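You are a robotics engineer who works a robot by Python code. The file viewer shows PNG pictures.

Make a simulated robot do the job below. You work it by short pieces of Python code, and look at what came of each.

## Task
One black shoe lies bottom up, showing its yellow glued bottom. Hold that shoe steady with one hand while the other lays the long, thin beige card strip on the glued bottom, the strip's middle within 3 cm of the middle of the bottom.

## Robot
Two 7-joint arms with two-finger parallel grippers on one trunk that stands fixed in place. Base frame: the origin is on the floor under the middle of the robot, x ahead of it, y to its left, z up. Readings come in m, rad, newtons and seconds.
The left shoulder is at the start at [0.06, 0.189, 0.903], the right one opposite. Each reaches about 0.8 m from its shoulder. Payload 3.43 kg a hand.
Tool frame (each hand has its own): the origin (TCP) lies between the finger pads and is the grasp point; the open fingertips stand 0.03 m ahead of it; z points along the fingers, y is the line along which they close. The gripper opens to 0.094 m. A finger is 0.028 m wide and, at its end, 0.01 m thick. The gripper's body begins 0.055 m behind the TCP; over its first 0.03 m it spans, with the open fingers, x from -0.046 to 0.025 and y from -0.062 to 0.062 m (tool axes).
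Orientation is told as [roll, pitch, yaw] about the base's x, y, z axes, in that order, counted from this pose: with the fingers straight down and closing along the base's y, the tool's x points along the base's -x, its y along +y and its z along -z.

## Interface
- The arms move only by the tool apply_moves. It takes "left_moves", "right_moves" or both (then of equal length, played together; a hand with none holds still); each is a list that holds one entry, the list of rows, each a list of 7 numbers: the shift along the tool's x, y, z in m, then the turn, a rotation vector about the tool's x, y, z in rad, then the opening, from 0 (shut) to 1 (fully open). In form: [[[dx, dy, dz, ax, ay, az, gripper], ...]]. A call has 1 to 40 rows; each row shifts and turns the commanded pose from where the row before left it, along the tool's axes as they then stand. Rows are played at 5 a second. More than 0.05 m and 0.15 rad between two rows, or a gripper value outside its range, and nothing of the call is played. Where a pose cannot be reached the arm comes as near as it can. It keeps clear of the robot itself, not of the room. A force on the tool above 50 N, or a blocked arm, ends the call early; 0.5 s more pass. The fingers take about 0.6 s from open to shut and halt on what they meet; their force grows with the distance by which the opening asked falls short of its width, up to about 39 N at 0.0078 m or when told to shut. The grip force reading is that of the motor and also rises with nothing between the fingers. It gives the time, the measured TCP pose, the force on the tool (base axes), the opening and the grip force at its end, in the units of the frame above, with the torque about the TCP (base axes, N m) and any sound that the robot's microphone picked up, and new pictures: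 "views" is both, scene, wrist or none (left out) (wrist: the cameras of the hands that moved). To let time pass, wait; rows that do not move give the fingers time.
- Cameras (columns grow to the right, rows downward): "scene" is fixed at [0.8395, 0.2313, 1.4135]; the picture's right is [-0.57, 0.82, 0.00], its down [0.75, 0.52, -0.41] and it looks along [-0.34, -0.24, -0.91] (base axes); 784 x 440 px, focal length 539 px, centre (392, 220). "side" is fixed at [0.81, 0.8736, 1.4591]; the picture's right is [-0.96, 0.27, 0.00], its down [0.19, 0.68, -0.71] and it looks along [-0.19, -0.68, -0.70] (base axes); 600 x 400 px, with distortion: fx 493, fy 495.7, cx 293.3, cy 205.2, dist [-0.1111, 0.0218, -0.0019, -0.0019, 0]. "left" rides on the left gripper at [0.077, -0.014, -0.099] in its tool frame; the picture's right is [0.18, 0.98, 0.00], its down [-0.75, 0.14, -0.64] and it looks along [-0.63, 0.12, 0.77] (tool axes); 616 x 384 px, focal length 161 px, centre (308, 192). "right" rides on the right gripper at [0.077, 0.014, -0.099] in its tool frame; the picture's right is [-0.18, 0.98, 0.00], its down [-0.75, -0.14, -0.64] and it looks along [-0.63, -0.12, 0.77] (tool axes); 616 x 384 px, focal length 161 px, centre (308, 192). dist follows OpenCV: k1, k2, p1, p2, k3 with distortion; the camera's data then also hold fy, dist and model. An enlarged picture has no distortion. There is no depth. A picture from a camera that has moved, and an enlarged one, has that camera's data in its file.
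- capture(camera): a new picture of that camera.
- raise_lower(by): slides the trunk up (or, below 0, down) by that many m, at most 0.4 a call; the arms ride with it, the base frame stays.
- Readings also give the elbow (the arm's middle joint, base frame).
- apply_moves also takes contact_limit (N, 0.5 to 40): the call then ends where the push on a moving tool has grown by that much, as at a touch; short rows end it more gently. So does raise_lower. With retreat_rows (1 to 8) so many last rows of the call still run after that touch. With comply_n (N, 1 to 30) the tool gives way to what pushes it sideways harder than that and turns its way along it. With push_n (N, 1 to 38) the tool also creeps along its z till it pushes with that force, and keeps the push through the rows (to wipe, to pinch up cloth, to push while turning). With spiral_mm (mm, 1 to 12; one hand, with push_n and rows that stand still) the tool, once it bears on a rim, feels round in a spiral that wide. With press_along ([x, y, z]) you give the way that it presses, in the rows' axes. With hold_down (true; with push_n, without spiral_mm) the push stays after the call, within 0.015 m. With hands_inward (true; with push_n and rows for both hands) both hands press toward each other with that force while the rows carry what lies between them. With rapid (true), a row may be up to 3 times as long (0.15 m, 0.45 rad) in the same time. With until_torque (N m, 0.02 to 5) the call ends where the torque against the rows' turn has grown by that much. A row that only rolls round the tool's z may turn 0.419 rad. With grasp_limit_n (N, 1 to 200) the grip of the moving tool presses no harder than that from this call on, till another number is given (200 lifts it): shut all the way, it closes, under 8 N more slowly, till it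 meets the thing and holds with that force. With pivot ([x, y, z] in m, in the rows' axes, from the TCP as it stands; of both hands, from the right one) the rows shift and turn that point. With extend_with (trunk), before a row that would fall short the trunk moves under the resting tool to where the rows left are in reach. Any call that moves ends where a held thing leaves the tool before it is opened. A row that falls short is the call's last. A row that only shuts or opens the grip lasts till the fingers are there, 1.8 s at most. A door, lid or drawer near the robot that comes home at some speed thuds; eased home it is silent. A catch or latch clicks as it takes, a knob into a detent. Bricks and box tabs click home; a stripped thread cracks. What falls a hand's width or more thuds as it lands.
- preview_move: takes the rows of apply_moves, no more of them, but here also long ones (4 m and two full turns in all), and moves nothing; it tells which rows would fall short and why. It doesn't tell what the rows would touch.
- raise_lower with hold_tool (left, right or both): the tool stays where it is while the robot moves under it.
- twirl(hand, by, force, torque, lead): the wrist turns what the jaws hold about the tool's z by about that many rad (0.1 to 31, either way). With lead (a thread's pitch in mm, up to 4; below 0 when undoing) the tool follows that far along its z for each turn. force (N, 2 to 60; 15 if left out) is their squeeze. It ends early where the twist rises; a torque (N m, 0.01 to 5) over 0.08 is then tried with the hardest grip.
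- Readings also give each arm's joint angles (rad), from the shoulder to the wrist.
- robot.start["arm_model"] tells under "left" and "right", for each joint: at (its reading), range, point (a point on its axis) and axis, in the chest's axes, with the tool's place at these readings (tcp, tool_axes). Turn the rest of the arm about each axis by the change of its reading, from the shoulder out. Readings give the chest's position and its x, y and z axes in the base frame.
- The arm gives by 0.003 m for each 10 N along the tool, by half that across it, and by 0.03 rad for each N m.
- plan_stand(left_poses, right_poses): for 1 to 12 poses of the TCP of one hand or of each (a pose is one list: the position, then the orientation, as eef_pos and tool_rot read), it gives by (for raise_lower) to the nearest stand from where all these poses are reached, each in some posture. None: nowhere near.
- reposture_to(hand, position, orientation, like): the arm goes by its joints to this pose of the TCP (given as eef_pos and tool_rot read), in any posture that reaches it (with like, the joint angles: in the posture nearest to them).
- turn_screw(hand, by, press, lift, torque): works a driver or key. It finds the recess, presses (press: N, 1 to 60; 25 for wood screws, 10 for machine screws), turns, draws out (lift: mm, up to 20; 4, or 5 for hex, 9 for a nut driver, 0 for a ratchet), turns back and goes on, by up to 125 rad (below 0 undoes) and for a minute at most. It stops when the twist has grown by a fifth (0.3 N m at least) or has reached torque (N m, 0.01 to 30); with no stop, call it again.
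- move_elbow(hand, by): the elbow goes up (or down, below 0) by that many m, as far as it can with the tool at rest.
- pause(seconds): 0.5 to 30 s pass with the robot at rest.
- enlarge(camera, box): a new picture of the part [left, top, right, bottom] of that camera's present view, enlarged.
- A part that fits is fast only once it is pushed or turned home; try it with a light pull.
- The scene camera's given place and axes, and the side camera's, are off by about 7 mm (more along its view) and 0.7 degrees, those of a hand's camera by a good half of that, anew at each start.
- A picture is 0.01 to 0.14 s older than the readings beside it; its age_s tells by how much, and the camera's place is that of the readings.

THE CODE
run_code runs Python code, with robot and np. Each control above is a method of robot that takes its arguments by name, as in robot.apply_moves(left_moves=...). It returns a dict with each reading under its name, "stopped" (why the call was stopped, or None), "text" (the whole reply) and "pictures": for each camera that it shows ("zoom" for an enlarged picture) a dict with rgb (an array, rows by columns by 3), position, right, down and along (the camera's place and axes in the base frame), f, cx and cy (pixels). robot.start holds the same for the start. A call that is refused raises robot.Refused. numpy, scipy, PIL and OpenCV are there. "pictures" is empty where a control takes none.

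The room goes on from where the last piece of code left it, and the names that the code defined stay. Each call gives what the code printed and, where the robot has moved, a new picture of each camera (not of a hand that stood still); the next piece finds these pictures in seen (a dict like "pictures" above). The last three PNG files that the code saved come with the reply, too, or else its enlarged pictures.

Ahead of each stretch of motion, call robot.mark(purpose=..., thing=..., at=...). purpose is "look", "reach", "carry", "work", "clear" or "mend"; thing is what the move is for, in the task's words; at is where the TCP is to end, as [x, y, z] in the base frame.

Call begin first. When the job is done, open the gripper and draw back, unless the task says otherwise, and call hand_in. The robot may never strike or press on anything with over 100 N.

Request:
begin()

```text
The code runs in /workdir/runs/start0.
t: 0.0
left_eef_pos: [0.3896, 0.2383, 0.7722]
left_tool_rot: [-0.001, 0.002, -0.001]
left_wrist_force: [-0.1, -0.1, -0.4]
left_ft_torque: [0.01, 0.02, -0.02]
left_opening: 0.0942
left_finger_force: 0.1
left_joint angles: [0.148, 0.147, 0.445, 1.901, 0.0, 0.649, -0.148]
left_elbow: [0.1972, 0.2081, 1.1727]
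right_eef_pos: [0.4244, -0.1614, 0.8]
right_tool_rot: [-0.001, 0.001, 0.0]
right_wrist_force: [-0.6, 0.3, 0.5]
right_ft_torque: [0.01, -0.01, 0.02]
right_opening: 0.0938
right_finger_force: 0.1
right_joint angles: [-0.079, 0.222, 0.342, 1.799, 0.0, 0.778, 0.079]
right_elbow: [0.2117, -0.179, 1.1753]
trunk travel left (down, up): [-0.475, 0.515]
chest position: [0.0012, 0.0003, 0.9015]
chest axes: [[1.0, 0.0, -0.0012], [0.0, 1.0, 0.0], [0.0012, 0.0, 1.0]]
at 0 s; pictures: scene, right, left, side
```

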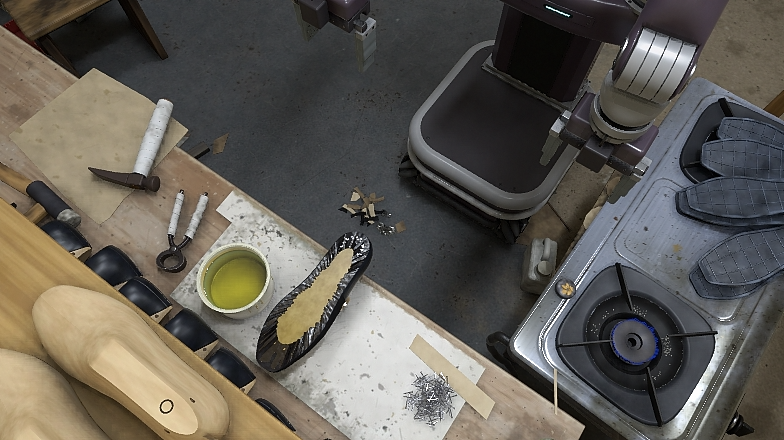

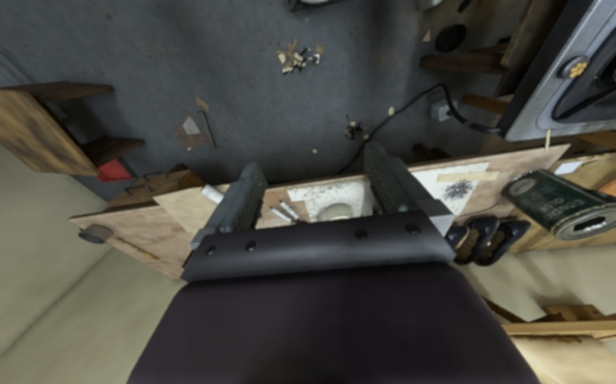

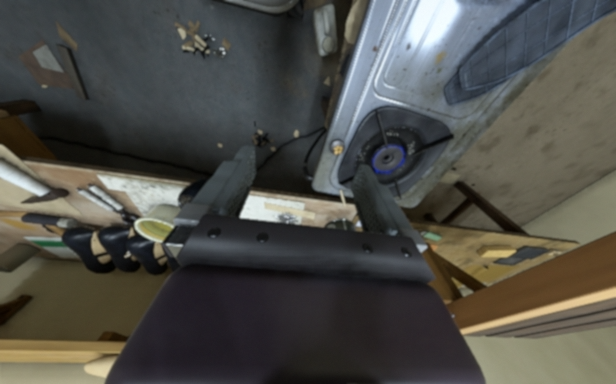

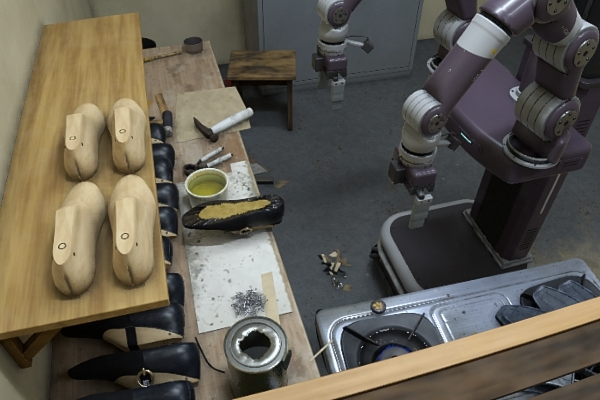

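```python
import numpy as np, cv2
from PIL import Image
print(robot.start.keys())
for k,v in robot.start['pictures'].items():
    print(k,{a:(b if a!='rgb' else b.shape) for a,b in v.items()})
print(robot.start['arm_model'])
z1=robot.enlarge(camera='scene',box=[380,310,520,440])
z2=robot.enlarge(camera='scene',box=[220,210,420,390])
z3=robot.enlarge(camera='side',box=[170,160,320,260])
for z in (z1,z2,z3):
    print({a:(b if a!='rgb' else b.shape) for a,b in z['pictures']['zoom'].items()})
```

```text
dict_keys(['stopped', 'text', 't', 'left_eef_pos', 'left_tool_rot', 'left_wrist_force', 'left_ft_torque', 'left_opening', 'left_finger_force', 'left_joint angles', 'left_elbow', 'right_eef_pos', 'right_tool_rot', 'right_wrist_force', 'right_ft_torque', 'right_opening', 'right_finger_force', 'right_joint angles', 'right_elbow', 'trunk travel left (down, up)', 'chest position', 'chest axes', 'pictures', 'arm_model'])
scene {'position': array([0.8395, 0.2313, 1.4135]), 'right': array([-0.5738,  0.819 ,  0.    ]), 'down': array([ 0.7459,  0.5225, -0.4131]), 'along': array([-0.3383, -0.237 , -0.9107]), 'f': 539.4, 'cx': 392.0, 'cy': 220.0, 'age_s': 0.019, 'rgb': (440, 784, 3)}
right {'position': array([ 0.3468, -0.1456,  0.8999]), 'right': array([ 1.837e-01,  9.829e-01, -3.000e-04]), 'down': array([ 0.7548, -0.1409,  0.6406]), 'along': array([ 0.6297, -0.1179, -0.7678]), 'f': 161.2, 'cx': 308.0, 'cy': 192.0, 'age_s': 0.018, 'rgb': (384, 616, 3)}
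left {'position': array([0.3108, 0.223 , 0.8733]), 'right': array([-1.854e-01,  9.827e-01, -7.000e-04]), 'down': array([0.7543, 0.1428, 0.6408]), 'along': array([ 0.6298,  0.1183, -0.7677]), 'f': 161.2, 'cx': 308.0, 'cy': 192.0, 'age_s': 0.024, 'rgb': (384, 616, 3)}
side {'position': array([0.81  , 0.8736, 1.4591]), 'right': array([-0.963 ,  0.2696,  0.    ]), 'down': array([ 0.1897,  0.6776, -0.7105]), 'along': array([-0.1915, -0.6842, -0.7037]), 'f': 493.0, 'cx': 293.3, 'cy': 205.2, 'fy': 495.7, 'dist': array([-0.1111,  0.0218, -0.0019, -0.0019,  0.    ]), 'model': 'radial', 'age_s': 0.044, 'rgb': (400, 600, 3)}
{'left': {'at': [0.14783, 0.14626, 0.44576, 1.89997, 0.0, 0.64944, -0.14783], 'range': [[-2.25147, 2.25147], [-0.31416, 2.70526], [-0.45379, 1.65806], [0.03491, 2.56563], [-2.86234, 2.86234], [-2.00713, 0.95993], [-3.00197, 3.00197]], 'point': [[0.059, 0.1888, -0.0995], [0.0589, 0.1888, 0.0005], [0.0816, 0.1922, 0.1575], [0.1976, 0.2095, 0.2701], [0.2767, 0.2213, 0.2222], [0.3869, 0.2377, 0.0759], [0.387, 0.2377, 0.0059]], 'axis': [[-0.0012, 0.0, 1.0], [-0.1474, 0.9891, -0.0001], [-0.1474, 0.9891, -0.0001], [-0.1474, 0.9891, -0.0001], [-0.5991, -0.0891, 0.7957], [-0.1473, 0.9891, -0.0001], [-0.0012, -0.0001, 1.0]], 'slides': [False, False, False, False, False, False, False], 'tcp': [0.3872, 0.2377, -0.1291], 'tool_axes': [[-1.0, 0.0, -0.0012], [0.0, 1.0, 0.0001], [0.0012, 0.0001, -1.0]]}, 'right': {'at': [-0.07837, 0.22183, 0.34139, 1.80013, -0.00017, 0.77807, 0.07837], 'range': [[-2.25147, 2.25147], [-0.31416, 2.70526], [-0.45379, 1.65806], [0.03491, 2.56563], [-2.86234, 2.86234], [-2.00713, 0.95993], [-3.00197, 3.00197]], 'point': [[0.059, -0.1889, -0.0996], [0.0589, -0.1889, 0.0004], [0.0936, -0.1861, 0.1554], [0.2072, -0.1772, 0.2712], [0.2924, -0.1705, 0.234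], [0.4213, -0.1604, 0.1031], [0.4214, -0.1604, 0.0331]], 'axis': [[0.0012, 0.0, -1.0], [-0.0783, 0.9969, -0.0001], [-0.0783, 0.9969, -0.0001], [-0.0783, 0.9969, -0.0001], [0.7006, 0.055, -0.7114], [-0.0784, 0.9969, -0.0002], [0.0012, -0.0001, -1.0]], 'slides': [False, False, False, False, False, False, False], 'tcp': [0.4215, -0.1604, -0.1019], 'tool_axes': [[-1.0, -0.0002, -0.0012], [-0.0002, 1.0, -0.0001], [0.0012, -0.0001, -1.0]]}}
{'position': array([0.8395, 0.2313, 1.4135]), 'right': array([-0.5738,  0.819 ,  0.    ]), 'down': array([ 0.7459,  0.5225, -0.4131]), 'along': array([-0.3383, -0.237 , -0.9107]), 'f': 1825.6, 'cx': 195.7, 'cy': -304.6, 'age_s': 0.019, 'rgb': (440, 784, 3)}
{'position': array([0.8395, 0.2313, 1.4135]), 'right': array([-0.5738,  0.819 ,  0.    ]), 'down': array([ 0.7459,  0.5225, -0.4131]), 'along': array([-0.3383, -0.237 , -0.9107]), 'f': 1318.5, 'cx': 568.0, 'cy': 24.4, 'age_s': 0.019, 'rgb': (440, 784, 3)}
{'position': array([0.81  , 0.8736, 1.4591]), 'right': array([-0.963 ,  0.2696,  0.    ]), 'down': array([ 0.1897,  0.6776, -0.7105]), 'along': array([-0.1915, -0.6842, -0.7037]), 'f': 1947.4, 'cx': 492.3, 'cy': 178.4, 'age_s': 0.044, 'rgb': (396, 600, 3)}
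at 0 s; pictures: 002_zoom.png, 003_zoom.png, 004_zoom.png
```

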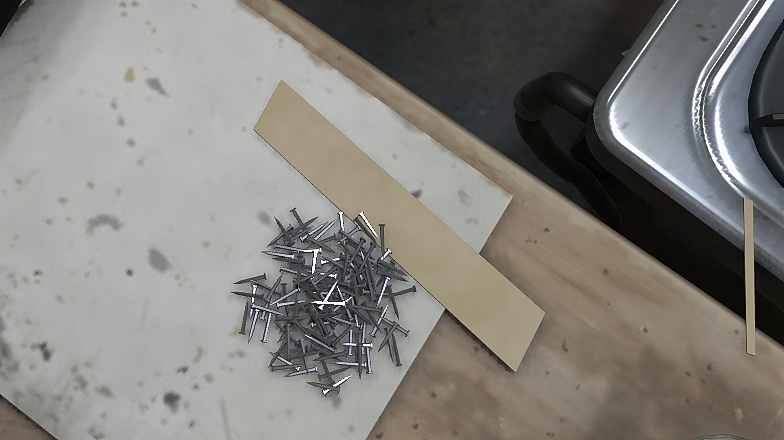

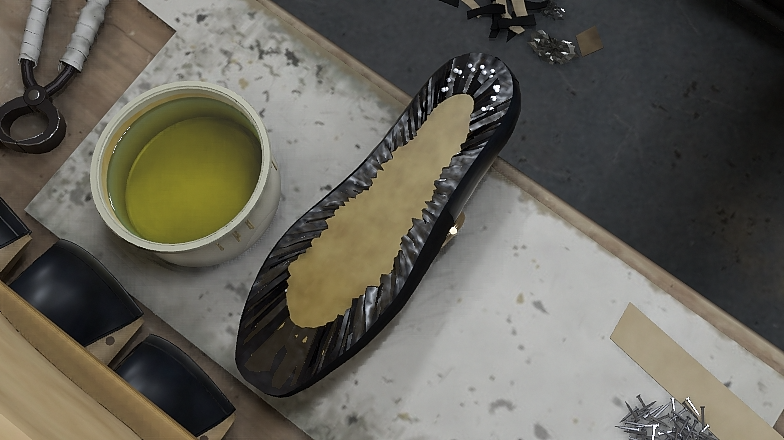

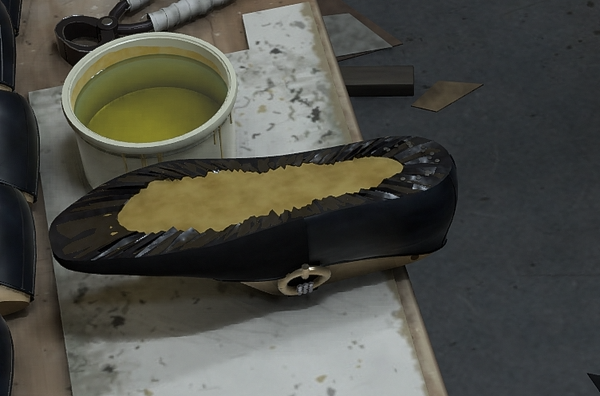

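```python
def zoom(cam,box):
    z=robot.enlarge(camera=cam,box=box)['pictures']['zoom']
    return z
Z={}
Z['side_strip']=zoom('side',[215,260,345,380])
Z['scene_sliver']=zoom('scene',[500,345,620,440])
Z['side_sliver']=zoom('side',[290,320,360,380])
```

```text
at 0 s; pictures: 005_zoom.png, 006_zoom.png, 007_zoom.png
```

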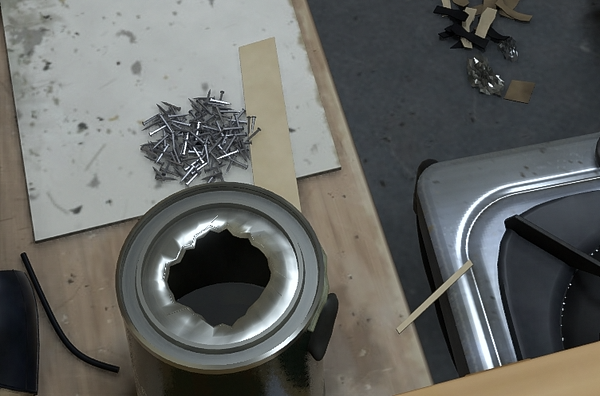

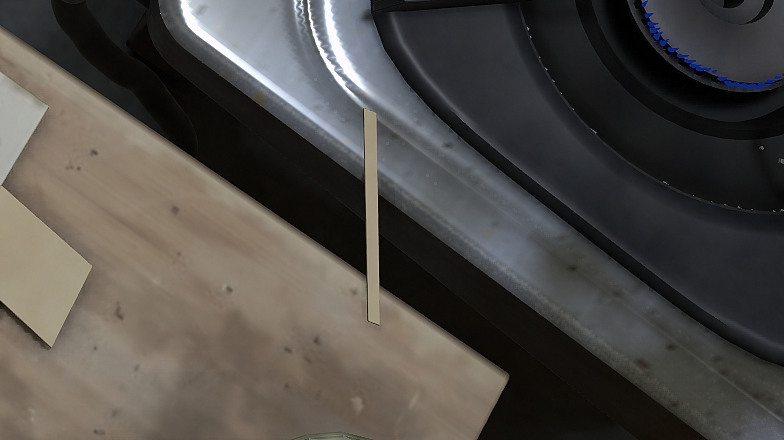

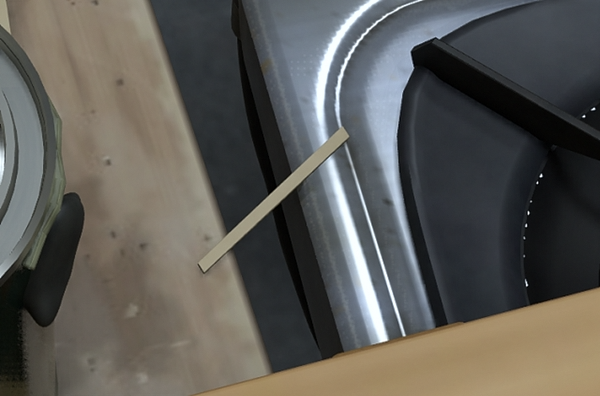

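```python
def ray(c,u,v):
    if 'dist' in c and c['dist'] is not None and np.any(c['dist']):
        K=np.array([[c['f'],0,c['cx']],[0,c.get('fy',c['f']),c['cy']],[0,0,1.]])
        p=cv2.undistortPoints(np.array([[[u,v]]],float),K,np.array(c['dist'],float))[0,0]
        x,y=p
    else:
        x=(u-c['cx'])/c['f']; y=(v-c['cy'])/c.get('fy',c['f'])
    d=np.array(c['along'])+x*np.array(c['right'])+y*np.array(c['down'])
    return np.array(c['position']),d/np.linalg.norm(d)
def tri(*obs):
    A=np.zeros((3,3));b=np.zeros(3);R=[]
    for c,u,v in obs:
        o,d=ray(c,u,v);M=np.eye(3)-np.outer(d,d);A+=M;b+=M@o;R.append((o,d))
    p=np.linalg.solve(A,b)
    return p,[round(float(np.linalg.norm(np.cross(p-o,d))),4) for o,d in R]
def onz(c,u,v,z):
    o,d=ray(c,u,v);return o+d*(z-o[2])/d[2]
def proj(c,p):
    q=np.array(p)-c['position'];x=q@c['right']/(q@c['along']);y=q@c['down']/(q@c['along'])
    if 'dist' in c and c['dist'] is not None:
        k1,k2,p1,p2,k3=c['dist'];r2=x*x+y*y;s=1+k1*r2+k2*r2*r2+k3*r2**3
        x,y=x*s+2*p1*x*y+p2*(r2+2*x*x),y*s+p1*(r2+2*y*y)+2*p2*x*y
    return np.array([c['cx']+c['f']*x,c['cy']+c.get('fy',c['f'])*y])
np.set_printoptions(precision=4,suppress=True)
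Z['scene_strip']=z1['pictures']['zoom'];Z['scene_shoe']=z2['pictures']['zoom'];Z['side_shoe']=z3['pictures']['zoom']
a=Z['scene_strip'];b=Z['side_strip']
print('strip c1',tri((a,282,80),(b,274,37)))
print('strip c2',tri((a,254,129),(b,239,47)))
print('paper c',tri((a,513,198),(b,341,167)))
print('sliver 1',tri((Z['scene_sliver'],369.5,110),(Z['side_sliver'],346,131)))
print('sliver 2',tri((Z['scene_sliver'],374,323),(Z['side_sliver'],201,268)))
a=Z['scene_shoe'];b=Z['side_shoe']
print('yellow heel',tri((a,466,95),(b,404,166)))
print('yellow toe',tri((a,297,322),(b,118,218)))
print('buckle',tri((a,454,231),(b,304,280)))
print('paper c2',tri((a,25,210),(b,28,92)))
```

```text
strip c1 (array([0.6563, 0.1518, 0.5076]), [0.0058, 0.0058])
strip c2 (array([0.6839, 0.1539, 0.5075]), [0.0055, 0.0055])
paper c (array([0.6392, 0.2751, 0.5082]), [0.0052, 0.0052])
sliver 1 (array([0.5748, 0.3684, 0.5076]), [0.0057, 0.0057])
sliver 2 (array([0.6368, 0.4031, 0.5077]), [0.0054, 0.0054])
yellow heel (array([ 0.6169, -0.0121,  0.5772]), [0.005, 0.005])
yellow toe (array([ 0.8018, -0.0051,  0.5861]), [0.0051, 0.0051])
buckle (array([0.692 , 0.0284, 0.5335]), [0.0074, 0.0074])
paper c2 (array([ 0.8474, -0.2426,  0.4959]), [0.0051, 0.0051])
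at 0 s; pictures: none, as the robot has not moved
```

```python
Z['a']=zoom('scene',[400,325,530,425])
Z['b']=zoom('side',[225,265,305,325])
Z['c']=zoom('scene',[440,365,520,430])
a=Z['scene_strip']
for uv in [(282,80),(254,129),(545,312),(515,372)]:
    print(onz(a,*uv,0.5076))
```

```text
[0.6504 0.1512 0.5076]
[0.6783 0.1534 0.5076]
[0.6703 0.3143 0.5076]
[0.7014 0.3164 0.5076]
at 0 s; pictures: 008_zoom.png, 009_zoom.png, 010_zoom.png
```

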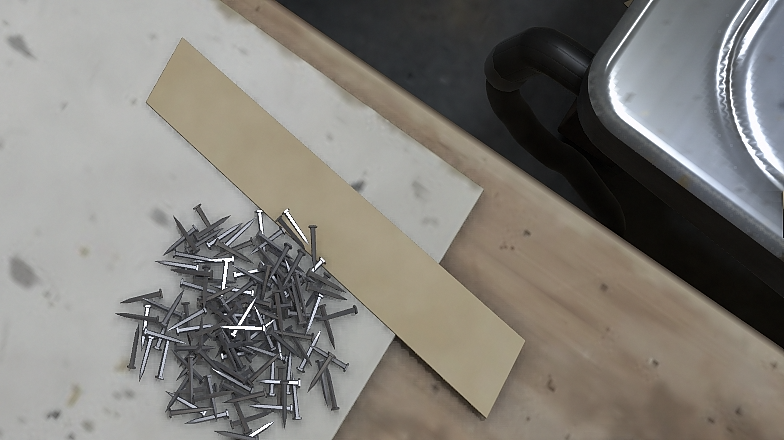

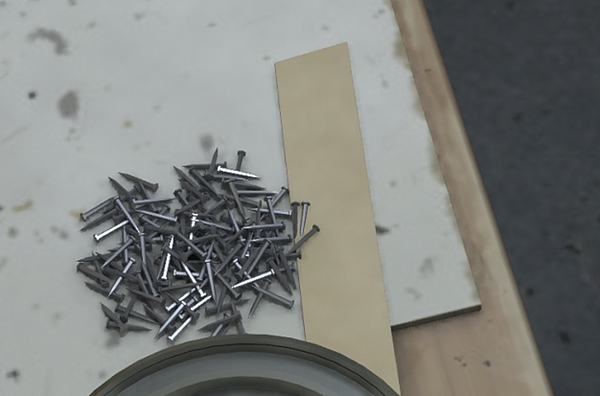

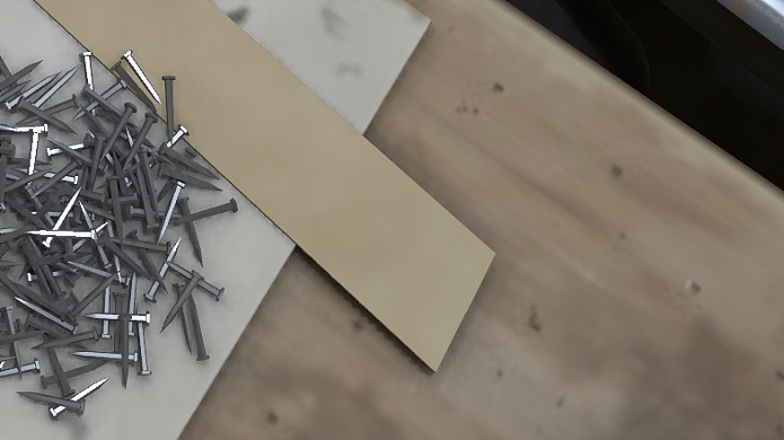

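```python
P=robot.start['pictures']
Z['r_can']=zoom('right',[400,110,616,270])
Z['l_mid']=zoom('left',[120,130,440,290])
Z['side_can']=zoom('side',[190,290,330,400])
# shelf front edge: intersect planes
def plane(c,p,q):
    o,d1=ray(c,*p);_,d2=ray(c,*q);n=np.cross(d1,d2);return n/np.linalg.norm(n),o
n1,o1=plane(P['scene'],(0,199),(299,439))
for uv in [(139,14),(152,150),(168,304)]:
    o,d=ray(P['side'],*uv);t=(o1-o)@n1/(d@n1);print('shelf',o+t*d)
```

```text
shelf [ 0.8684 -0.5659  0.8724]
shelf [0.8705 0.0997 0.883 ]
shelf [0.8699 0.4814 0.9203]
at 0 s; pictures: 011_zoom.png, 012_zoom.png, 013_zoom.png
```

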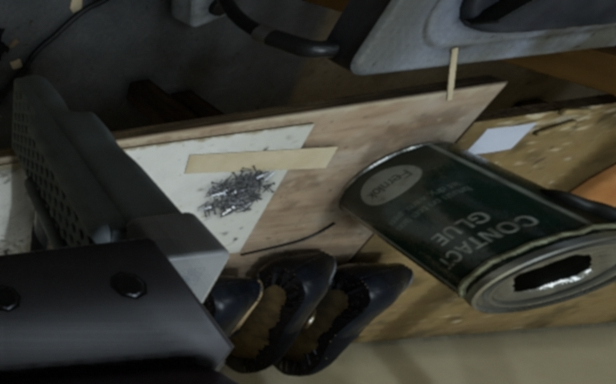

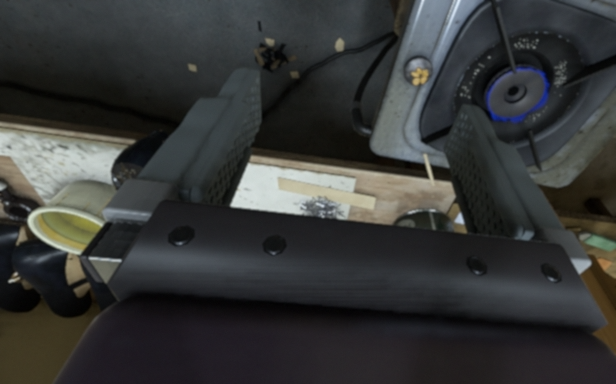

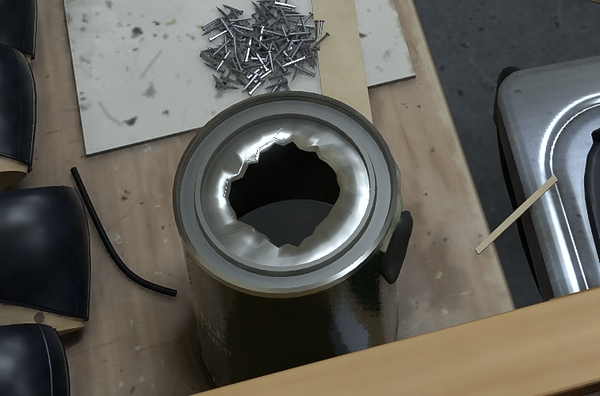

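```python
Z['r1']=zoom('right',[425,125,575,215])
Z['l1']=zoom('left',[245,175,365,235])
Z['l2']=zoom('left',[110,165,230,255])
```

```text
at 0 s; pictures: 014_zoom.png, 015_zoom.png, 016_zoom.png
```

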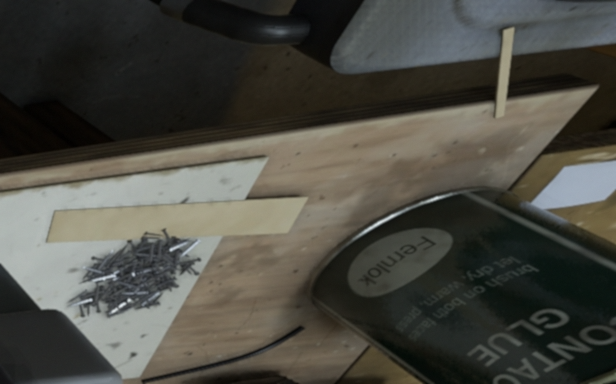

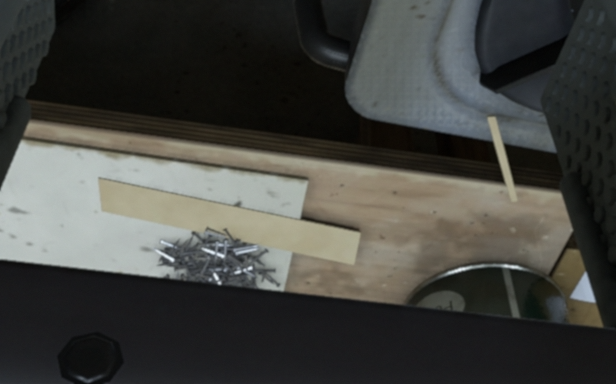

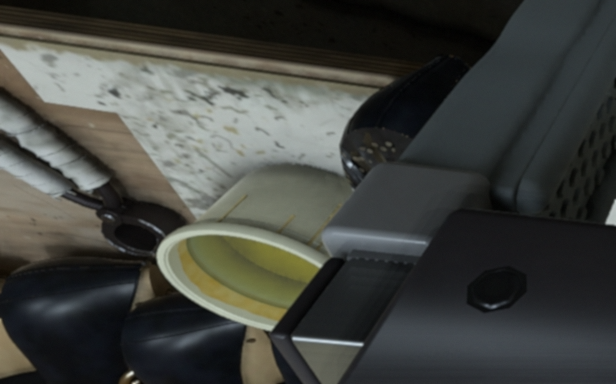

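```python
Z['sc_L']=zoom('scene',[520,90,680,220])
Z['sc_R']=zoom('scene',[280,0,410,85])
Z['sd_L']=zoom('side',[370,150,470,240])
```

```text
at 0 s; pictures: 017_zoom.png, 018_zoom.png, 019_zoom.png
```

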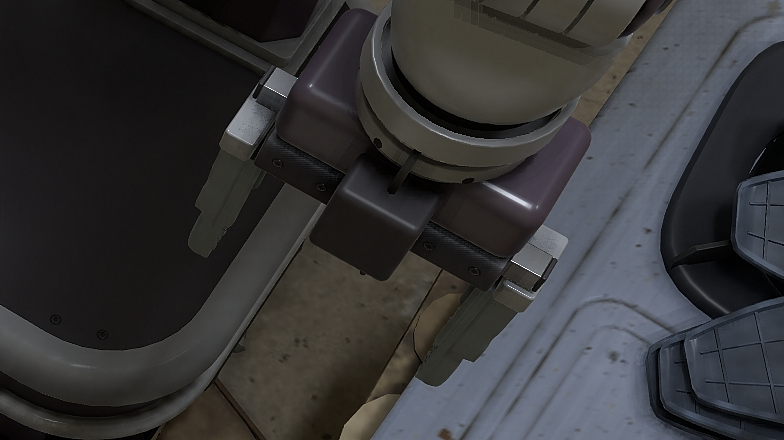

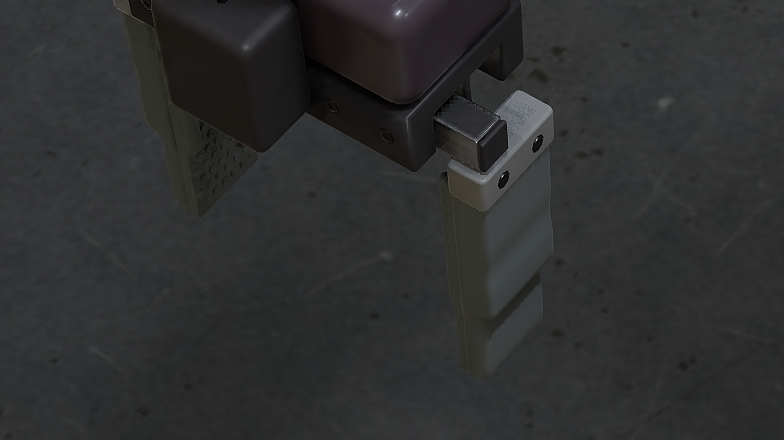

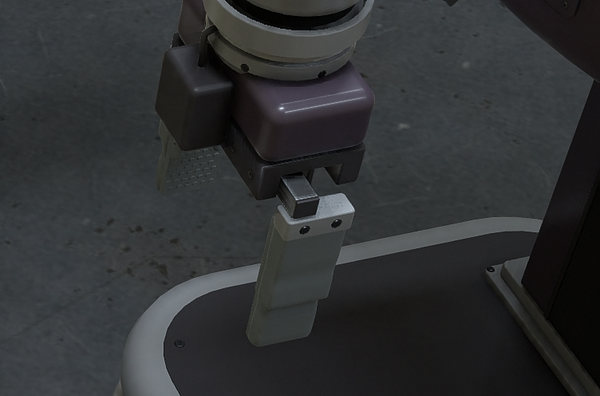

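```python
from scipy.spatial.transform import Rotation as Rot
from scipy.optimize import least_squares
R0=np.diag([-1.,1,-1])
def toolR(rpy): return Rot.from_euler('xyz',rpy).as_matrix()@R0
def corr(c,x):
    c=dict(c);R=Rot.from_rotvec(x[3:6]).as_matrix()
    c['position']=np.array(c['position'])+x[:3]
    for k in('right','down','along'): c[k]=R@np.array(c[k])
    return c
obs={ # name: list of (cam, zoomkey, u, v)
'c1':[('scene','a',182,38),('side','b',347,42),('right','r1',54,210),('left','l1',98,178)],
'c2':[('scene','a',147,103),('side','b',275,63),('right','r1',46,242),('left','l1',101,210)],
'c3':[('scene','a',525,342),('right','r1',308,197),('left','l1',360,231)],
'c4':[('scene','a',485,418),('right','r1',290,232),('left','l1',355,264)],
'bc':[('scene','a',483,189),('side','b',481,305),('right','r1',268,157),('left','l1',307,179)],
's1':[('scene','scene_sliver',369.5,110),('side','side_sliver',346,131),('right','r1',508,27),('left','l1',491,117)],
's2':[('scene','scene_sliver',374,323),('side','side_sliver',201,268),('right','r1',499,117),('left','l1',514,201)],
'tc':[('scene','scene_sliver',508,376),('right','r1',599,86)],
'yh':[('scene','scene_shoe',466,95),('side','side_shoe',404,166)],
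'p2':[('scene','scene_shoe',25,210),('side','side_shoe',28,92)],
'p3':[('scene','scene_shoe',176,31),('side','side_shoe',249,50),('left','l2',117,113)],
}
Lp=np.array(robot.start['left_eef_pos']);Rp=np.array(robot.start['right_eef_pos'])
known=[('side','sd_L',281,340,Lp+[0,0.056,-0.03]),
       ('scene','sc_R',481,377,Rp+[0.013,0.056,-0.03]),
       ('scene','sc_R',199,217,Rp+[0.013,-0.047,-0.03]),
       ('scene','sc_L',207,257,Lp+[0.013,-0.047,-0.03]),
       ('scene','sc_L',436,386,Lp+[0.013,0.056,-0.03])]
cams=['scene','side','left','right'];names=list(obs)
x0=np.concatenate([np.zeros(24)]+[tri(*[(Z[k],u,v) for c,k,u,v in obs[n]])[0] for n in names])
def res(x):
    r=[]
    for i,c in enumerate(cams):
        s=1 if i<2 else 0.55
        r+=list(x[6*i:6*i+3]/(0.005*s))+list(x[6*i+3:6*i+6]/(0.008*s))
    for j,n in enumerate(names):
        p=x[24+3*j:27+3*j]
        for c,k,u,v in obs[n]:
            i=cams.index(c);r+=list((proj(corr(Z[k],x[6*i:6*i+6]),p)-[u,v])/1.5)
    for c,k,u,v,p in known:
        i=cams.index(c);r+=list((proj(corr(Z[k],x[6*i:6*i+6]),p)-[u,v])/5)
    return np.array(r)
sol=least_squares(res,x0);X=sol.x
C={c:X[6*i:6*i+6] for i,c in enumerate(cams)}
print(C);print(np.round(sol.fun,1))
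cov=np.linalg.inv(sol.jac.T@sol.jac)
pts={n:X[24+3*j:27+3*j] for j,n in enumerate(names)}
for j,n in enumerate(names): print(n,pts[n],np.sqrt(np.diag(cov)[24+3*j:27+3*j]))
def boxedges(lo,hi):
    c=[np.array([x,y,z]) for x in(lo[0],hi[0]) for y in(lo[1],hi[1]) for z in(lo[2],hi[2])]
    return [(c[i],c[j]) for i in range(8) for j in range(i+1,8) if np.sum(c[i]!=c[j])==1]
def draw_hand(img,c,p,R,op=0.094,col=(255,0,0)):
    E=boxedges([-.014,op/2,-.03],[.014,op/2+.01,.03])+boxedges([-.014,-op/2-.01,-.03],[.014,-op/2,.03])+boxedges([-.046,-.062,-.085],[.025,.062,-.055])
    for a,b in E:
        A=proj(c,p+R@a);B=proj(c,p+R@b)
        cv2.line(img,tuple(int(round(t)) for t in A),tuple(int(round(t)) for t in B),col,1,cv2.LINE_AA)
for k,cn,p in[('sc_L','scene',Lp),('sc_R','scene',Rp),('sd_L','side',Lp)]:
    img=np.ascontiguousarray(np.clip(Z[k]['rgb']*1.6,0,255).astype(np.uint8));draw_hand(img,corr(Z[k],C[cn]),p,R0);Image.fromarray(img).save(k+'.png')
```

```text
{'scene': array([-0.0005,  0.0021, -0.0035,  0.0031, -0.0057,  0.0043]), 'side': array([-0.0012,  0.0014,  0.0005, -0.0061,  0.0053,  0.0038]), 'left': array([-0.0004,  0.001 ,  0.001 ,  0.0044, -0.0013, -0.003 ]), 'right': array([ 0.0022, -0.0024, -0.0009, -0.0046,  0.0004, -0.0045])}
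[-0.1  0.4 -0.7  0.4 -0.7  0.5 -0.2  0.3  0.1 -0.8  0.7  0.5 -0.2  0.4
  0.4  1.  -0.3 -0.7  0.8 -0.9 -0.3 -1.1  0.1 -1.  -0.1 -0.1 -0.2  0.1
  0.6  0.4 -0.2 -0.7 -0.6 -0.3  0.2  0.3  0.3  0.3  0.4  0.   0.  -0.1
 -0.3 -0.5  0.3  0.6  1.4 -0.1 -1.3  0.5 -0.8  0.5 -0.1  0.2  0.1 -0.2
 -0.2 -0.5  0.3  0.4 -0.2  0.1  0.1  0.1  0.3  0.4 -0.1 -0.5 -0.3  0.2
  0.1 -0.1  0.2 -0.3  0.1  0.1 -0.2  0.1  0.2 -0.2  0.4 -0.7 -0.7  0.3
 -0.2  0.3  0.3 -0.1  0.3  0.6 -0.1 -0.7 -0.  -0.3  0.   0.2 -0.1  0.1
  0.  -0.3  0.3  0.4 -0.6  0.2]
c1 [0.6601 0.1568 0.525 ] [0.0014 0.0013 0.0025]
c2 [0.6875 0.1595 0.525 ] [0.0014 0.0013 0.0025]
c3 [0.6791 0.3169 0.5244] [0.0016 0.0014 0.0026]
c4 [0.7087 0.3189 0.5255] [0.0016 0.0015 0.0027]
bc [0.6421 0.2773 0.5231] [0.0015 0.0013 0.0025]
s1 [0.5783 0.369  0.521 ] [0.0016 0.0014 0.0025]
s2 [0.6393 0.4035 0.5211] [0.0016 0.0015 0.0026]
tc [0.6281 0.448  0.5202] [0.0017 0.0017 0.0029]
yh [ 0.6229 -0.0021  0.5966] [0.0015 0.002  0.0035]
p2 [ 0.8491 -0.2203  0.5253] [0.0019 0.0038 0.0054]
p3 [ 0.6878 -0.2259  0.5251] [0.0017 0.0025 0.0035]
at 0 s; pictures: sc_L.png, sc_R.png, sd_L.png
```

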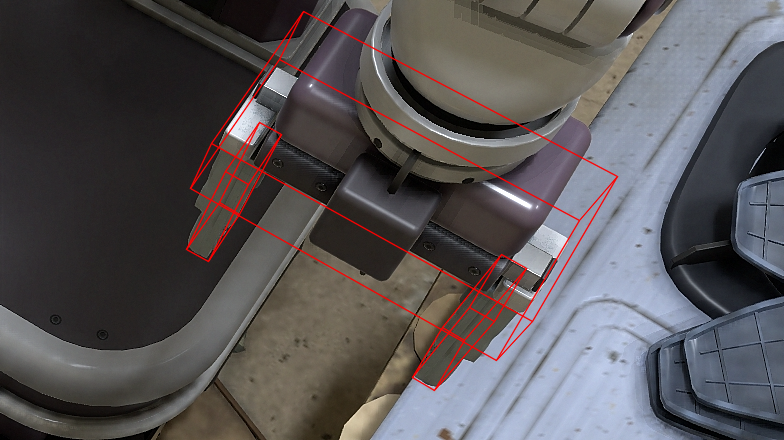

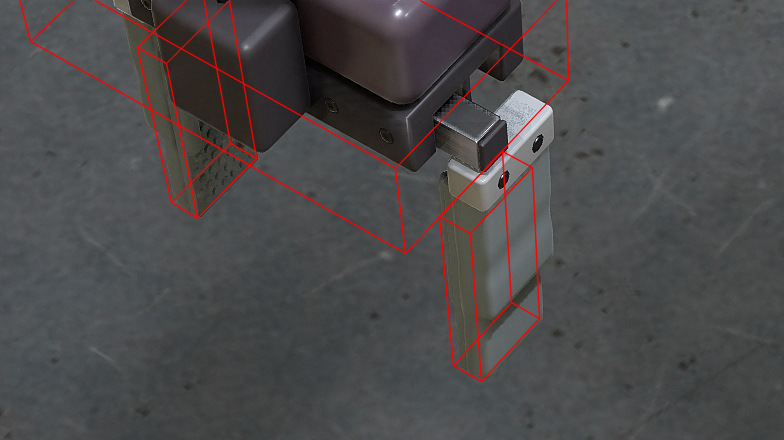

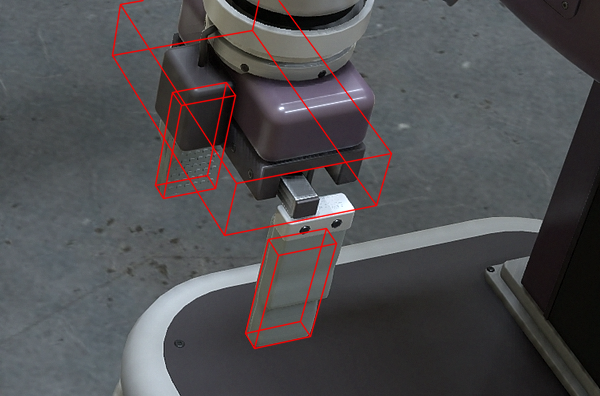

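```python
def cz(k,cam): return corr(Z[k],C[cam])
SC=corr(P['scene'],C['scene']);SD=corr(P['side'],C['side']);RC=corr(P['right'],C['right']);LC=corr(P['left'],C['left'])
n1,o1=plane(SC,(0,199),(299,439))
for uv in [(139,14),(152,150),(168,304)]:
    o,d=ray(SD,*uv);t=(o1-o)@n1/(d@n1);print('shelf',o+t*d)
print('can top',tri((cz('side_can','side'),285,191),(cz('r_can','right'),553,272)))
for uv in [(173,195),(396,195),(285,93),(285,292)]:
    zt=tri((cz('side_can','side'),285,191),(cz('r_can','right'),553,272))[0][2]
    print(onz(cz('side_can','side'),*uv,zt))
print('can base',[onz(cz('l1','left'),*uv,0.52) for uv in [(408,300),(440,272),(490,264),(540,276),(567,300)]])
print('can base r',[onz(cz('r1','right'),*uv,0.52) for uv in [(311,290),(340,243),(400,210),(470,189)]])
Z['sh1']=zoom('scene',[235,222,395,382])
Z['sh2']=zoom('side',[175,180,295,250])
Z['sh3']=zoom('scene',[305,222,395,312])
```

```text
shelf [ 0.8797 -0.8095  0.7846]
shelf [ 0.8793 -0.0314  0.7928]
shelf [0.876  0.4209 0.8432]
can top (array([0.7496, 0.4175, 0.6636]), [0.0012, 0.0012])
[0.8065 0.4037 0.6636]
[0.6961 0.434  0.6636]
[0.7381 0.3593 0.6636]
[0.7623 0.4706 0.6636]
can base [array([0.7441, 0.3641, 0.52  ]), array([0.712 , 0.3776, 0.52  ]), array([0.6985, 0.4075, 0.52  ]), array([0.7041, 0.4437, 0.52  ]), array([0.7248, 0.4706, 0.52  ])]
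can base r [array([0.7758, 0.3707, 0.52  ]), array([0.7306, 0.3663, 0.52  ]), array([0.7068, 0.3896, 0.52  ]), array([0.6964, 0.4241, 0.52  ])]
at 0 s; pictures: 020_zoom.png, 021_zoom.png, 022_zoom.png
```

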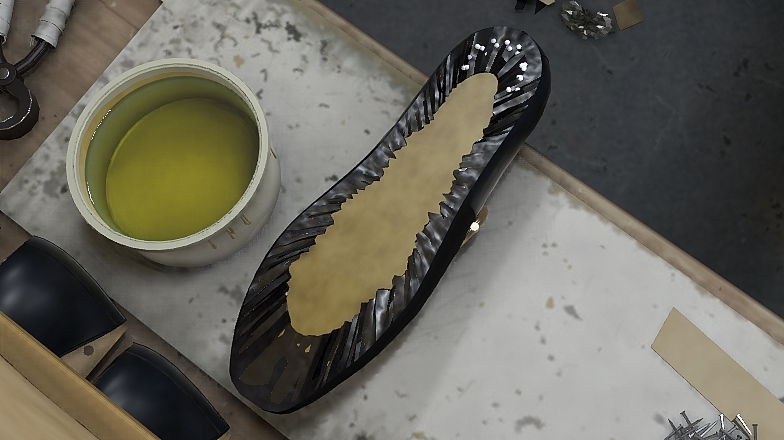

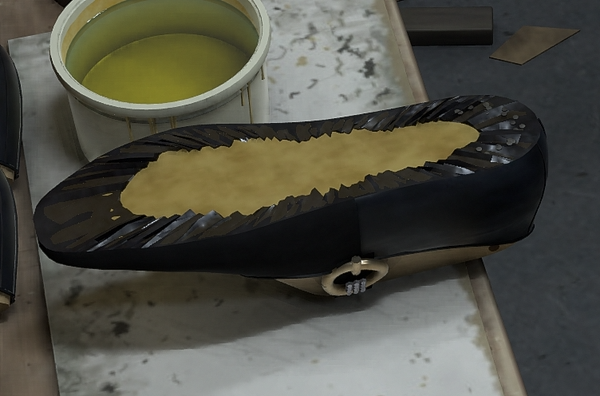

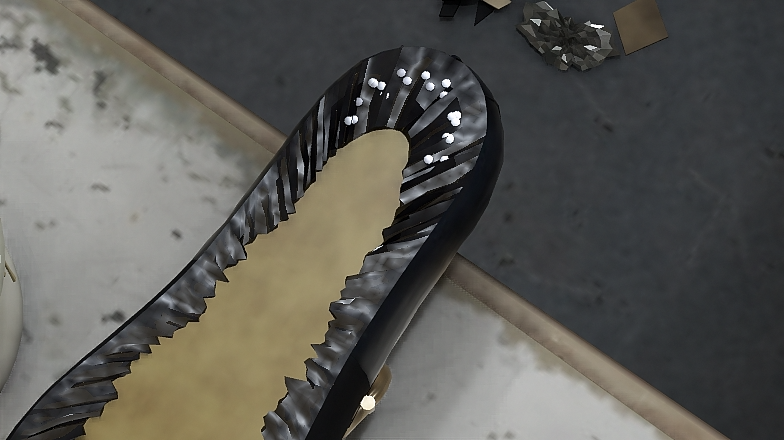

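```python
def ortho(c,z,xr,yr,s=3000):
    xs=np.arange(xr[0],xr[1],1/s);ys=np.arange(yr[1],yr[0],-1/s)
    Xg,Yg=np.meshgrid(xs,ys);Zg=z(Xg,Yg) if callable(z) else np.full_like(Xg,z)
    q=np.stack([Xg,Yg,Zg],-1)-c['position']
    w=q@c['along'];u=c['cx']+c['f']*(q@c['right'])/w;v=c['cy']+c['f']*(q@c['down'])/w
    return cv2.remap(np.ascontiguousarray(c['rgb']),u.astype(np.float32),v.astype(np.float32),cv2.INTER_CUBIC)
def grid(img,xr,yr,s=3000,st=0.02):
    img=img.copy()
    for x in np.arange(np.ceil(xr[0]/st)*st,xr[1],st):
        u=int(round((x-xr[0])*s));cv2.line(img,(u,0),(u,img.shape[0]),(0,200,255),1);cv2.putText(img,'%.2f'%x,(u+2,12),0,0.4,(255,0,0),1)
    for y in np.arange(np.ceil(yr[0]/st)*st,yr[1],st):
        v=int(round((yr[1]-y)*s));cv2.line(img,(0,v),(img.shape[1],v),(0,200,255),1);cv2.putText(img,'%.2f'%y,(2,v-2),0,0.4,(255,0,0),1)
    return img
xr=(0.57,0.88);yr=(-0.06,0.07)
A=cz('sh1','scene');B=cz('sh2','side')
def ymask(im):
    im=im.astype(float);return ((im[...,0]-im[...,2]>35)&(im[...,0]>100)).astype(float)
for x in np.arange(0.63,0.82,0.02):
    sc=[]
    zs=np.arange(0.575,0.625,0.001)
    for z in zs:
        a=ymask(ortho(A,z,(x-.012,x+.012),(-0.035,0.04),2000));b=ymask(ortho(B,z,(x-.012,x+.012),(-0.035,0.04),2000))
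        sc.append(np.abs(a-b).mean())
    print(round(x,3),zs[np.argmin(sc)],min(sc))
g=lambda im:(255*(im/255.)**0.6).astype(np.uint8)
Image.fromarray(np.vstack([grid(g(ortho(A,0.6,xr,yr)),xr,yr),grid(g(ortho(B,0.6,xr,yr)),xr,yr)])).save('ortho.png')
Image.fromarray(cv2.resize(g(B['rgb']),None,fx=1.7,fy=1.7,interpolation=cv2.INTER_CUBIC)).save('sideb.png')
```

```text
0.63 0.601 0.010136504933099068
0.65 0.602 0.013785646709014731
0.67 0.603 0.008514664143803218
0.69 0.604 0.013785646709014731
0.71 0.604 0.013785646709014731
0.73 0.605 0.012434112717934856
0.75 0.606 0.01229895931882687
0.77 0.607 0.020678470063522098
0.79 0.606 0.01892147587511826
0.81 0.604 0.011488038924178942
at 0 s; pictures: ortho.png, sideb.png
```

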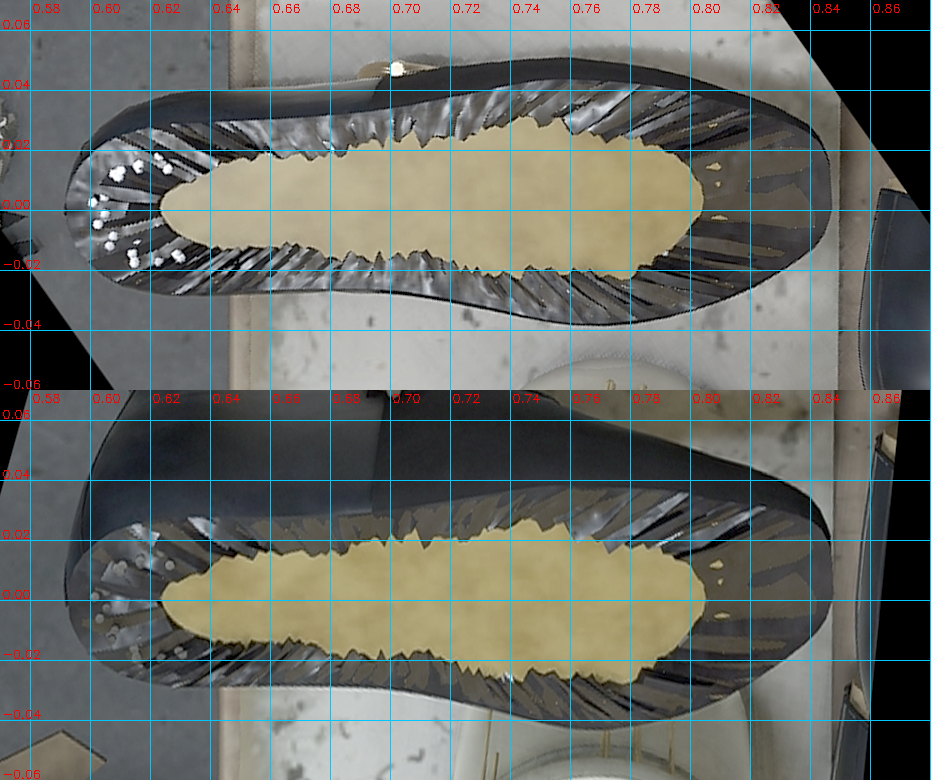

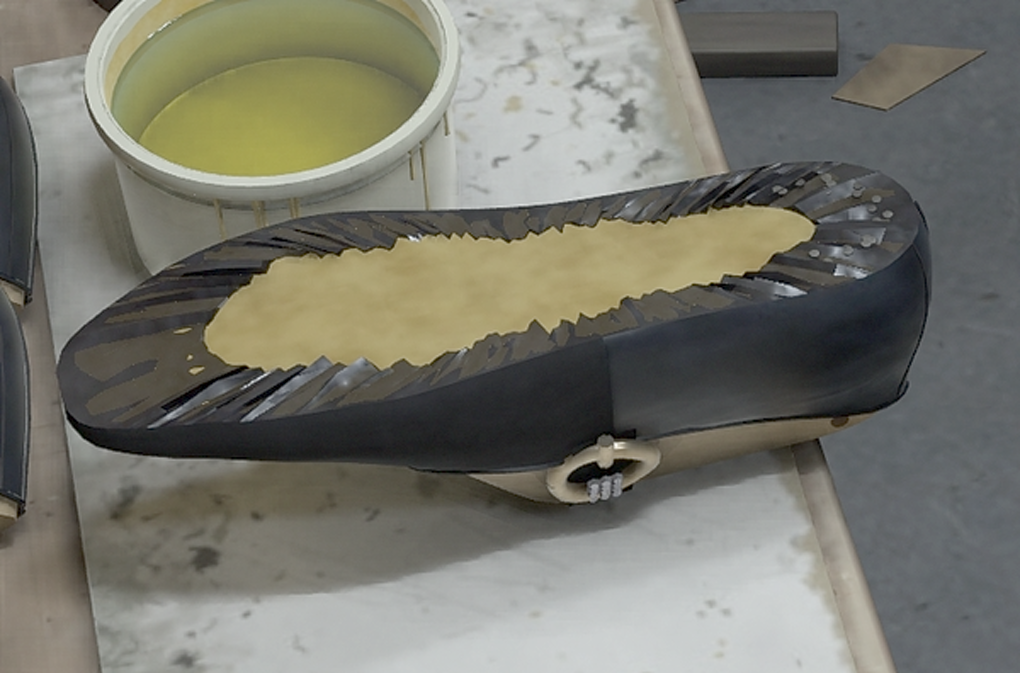

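```python
AM=robot.start['arm_model']
def fk(hand,q,chest=np.array([0.0012,0.0003,0.9015]),full=False):
    m=AM[hand];R=np.eye(3);t=np.zeros(3);ps=[];ax=[]
    for i in range(7):
        p=np.array(m['point'][i]);a=np.array(m['axis'][i]);a=a/np.linalg.norm(a)
        ps.append(R@p+t+chest);ax.append(R@a)
        Ri=Rot.from_rotvec(a*(q[i]-m['at'][i])).as_matrix()
        t=R@(p-Ri@p)+t;R=R@Ri
    tcp=R@np.array(m['tcp'])+t+chest;Rt=R@np.array(m['tool_axes']).T
    return (tcp,Rt,ps,ax) if full else (tcp,Rt)
p=np.array(AM['left']['point'])
print([np.linalg.norm(p[2]-p[1]),np.linalg.norm(p[3]-p[2]),np.linalg.norm(p[5]-p[3]),np.linalg.norm(np.array(AM['left']['tcp'])-p[5])])
from scipy.optimize import minimize
rg=np.array(AM['left']['range'])
def negreach(q):
    _,_,ps,_=fk('left',q,full=True);return -np.hypot(*(ps[5]-ps[1])[:2])
s=minimize(negreach,[0,1.4,0.1,0.3,0,0,0],bounds=rg);print(s.x,s.fun)
for x in (0.63,0.64,0.65,0.66,0.675):
    try: print(x,robot.plan_stand(left_poses=[[x,0.18,0.553,0,0,1.45]])['text'])
    except Exception as e: print(x,e)
Z['st_sc']=zoom('scene',[500,265,620,385])
Z['st_l']=zoom('left',[305,135,385,215])
Z['st_sd']=zoom('side',[305,290,405,370])
```

```text
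[np.float64(0.1586689950809546), np.float64(0.1625855159600633), np.float64(0.2726598063521648), np.float64(0.20500021951207759)]
[-0.      1.5719 -0.2148  0.3423 -0.0001  0.      0.    ] -0.5939143174324546
0.63 by: None
0.64 by: None
0.65 by: None
0.66 by: None
0.675 by: None
at 0 s; pictures: scene, side, 028_zoom.png, 029_zoom.png, 030_zoom.png
```

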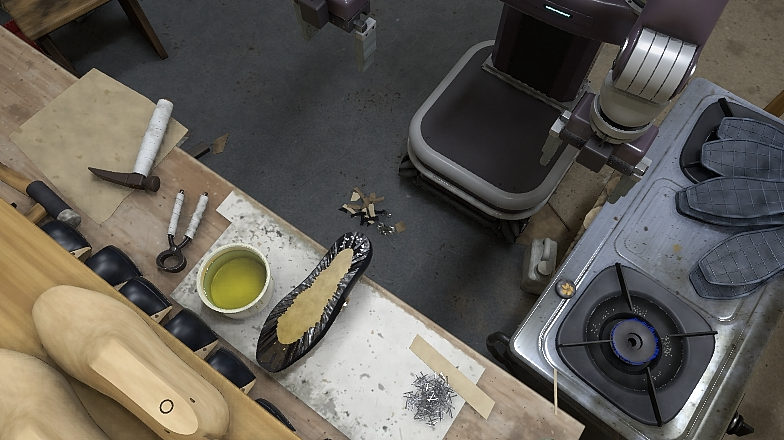

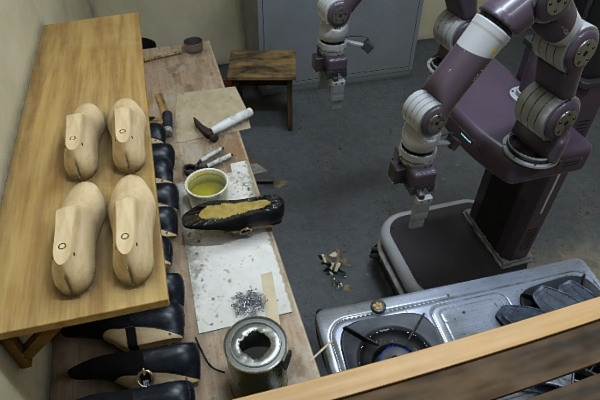

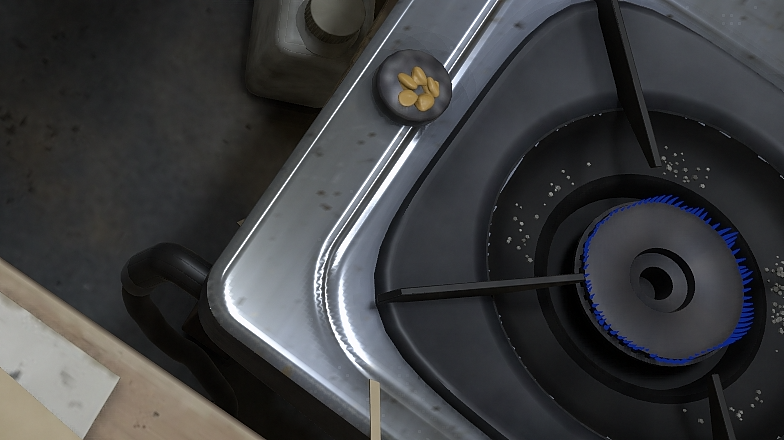

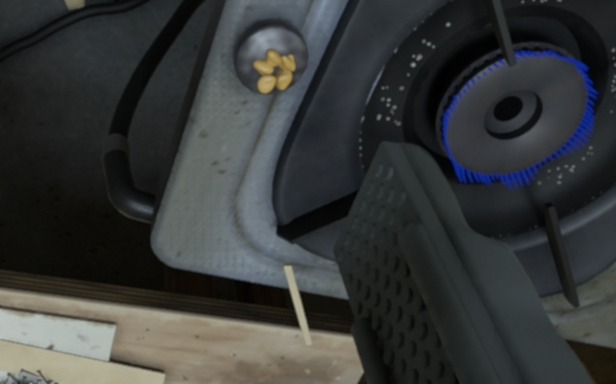

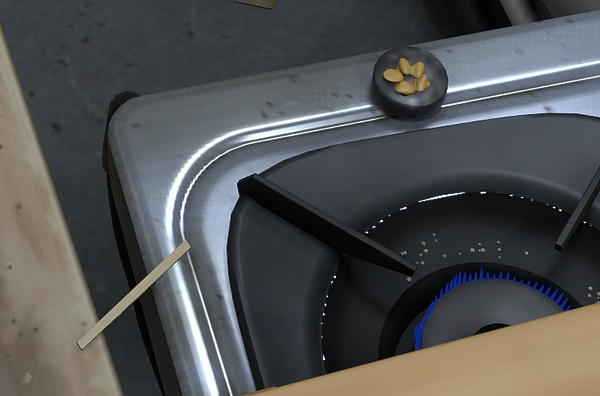

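```python
print('stove spot',tri((cz('st_sc','scene'),323,194),(cz('st_l','left'),203,162),(cz('st_sd','side'),236,104)))
print('stove spot',tri((cz('st_sc','scene'),329,208),(cz('st_l','left'),210,171),(cz('st_sd','side'),220,118)))
print('grate',tri((cz('st_sc','scene'),402,291),(cz('st_l','left'),282,228),(cz('st_sd','side'),255,177)))
def ps(**k):
    try: return robot.plan_stand(**k)['text']
    except Exception as e: return str(e)
for x in (0.5,0.56,0.58,0.60,0.61,0.62,0.63,0.64):
    print(x,ps(left_poses=[[x,0.18,0.553,0,0,0]]),ps(left_poses=[[x,0.18,0.553,0,0,1.45]]))
```

```text
stove spot (array([0.5239, 0.3061, 0.5173]), [0.0081, 0.0035, 0.0089])
stove spot (array([0.5303, 0.3112, 0.5164]), [0.0103, 0.0041, 0.012])
grate (array([0.5426, 0.3549, 0.5366]), [0.0036, 0.0028, 0.001])
0.5 by: 0.0 by: 0.0
0.56 by: -0.1 by: -0.1
0.58 by: -0.1 by: -0.1
0.6 by: -0.1 by: -0.1
0.61 by: -0.1 by: -0.1
0.62 by: None by: None
0.63 by: None by: None
0.64 by: None by: None
at 0 s; pictures: scene, side
```

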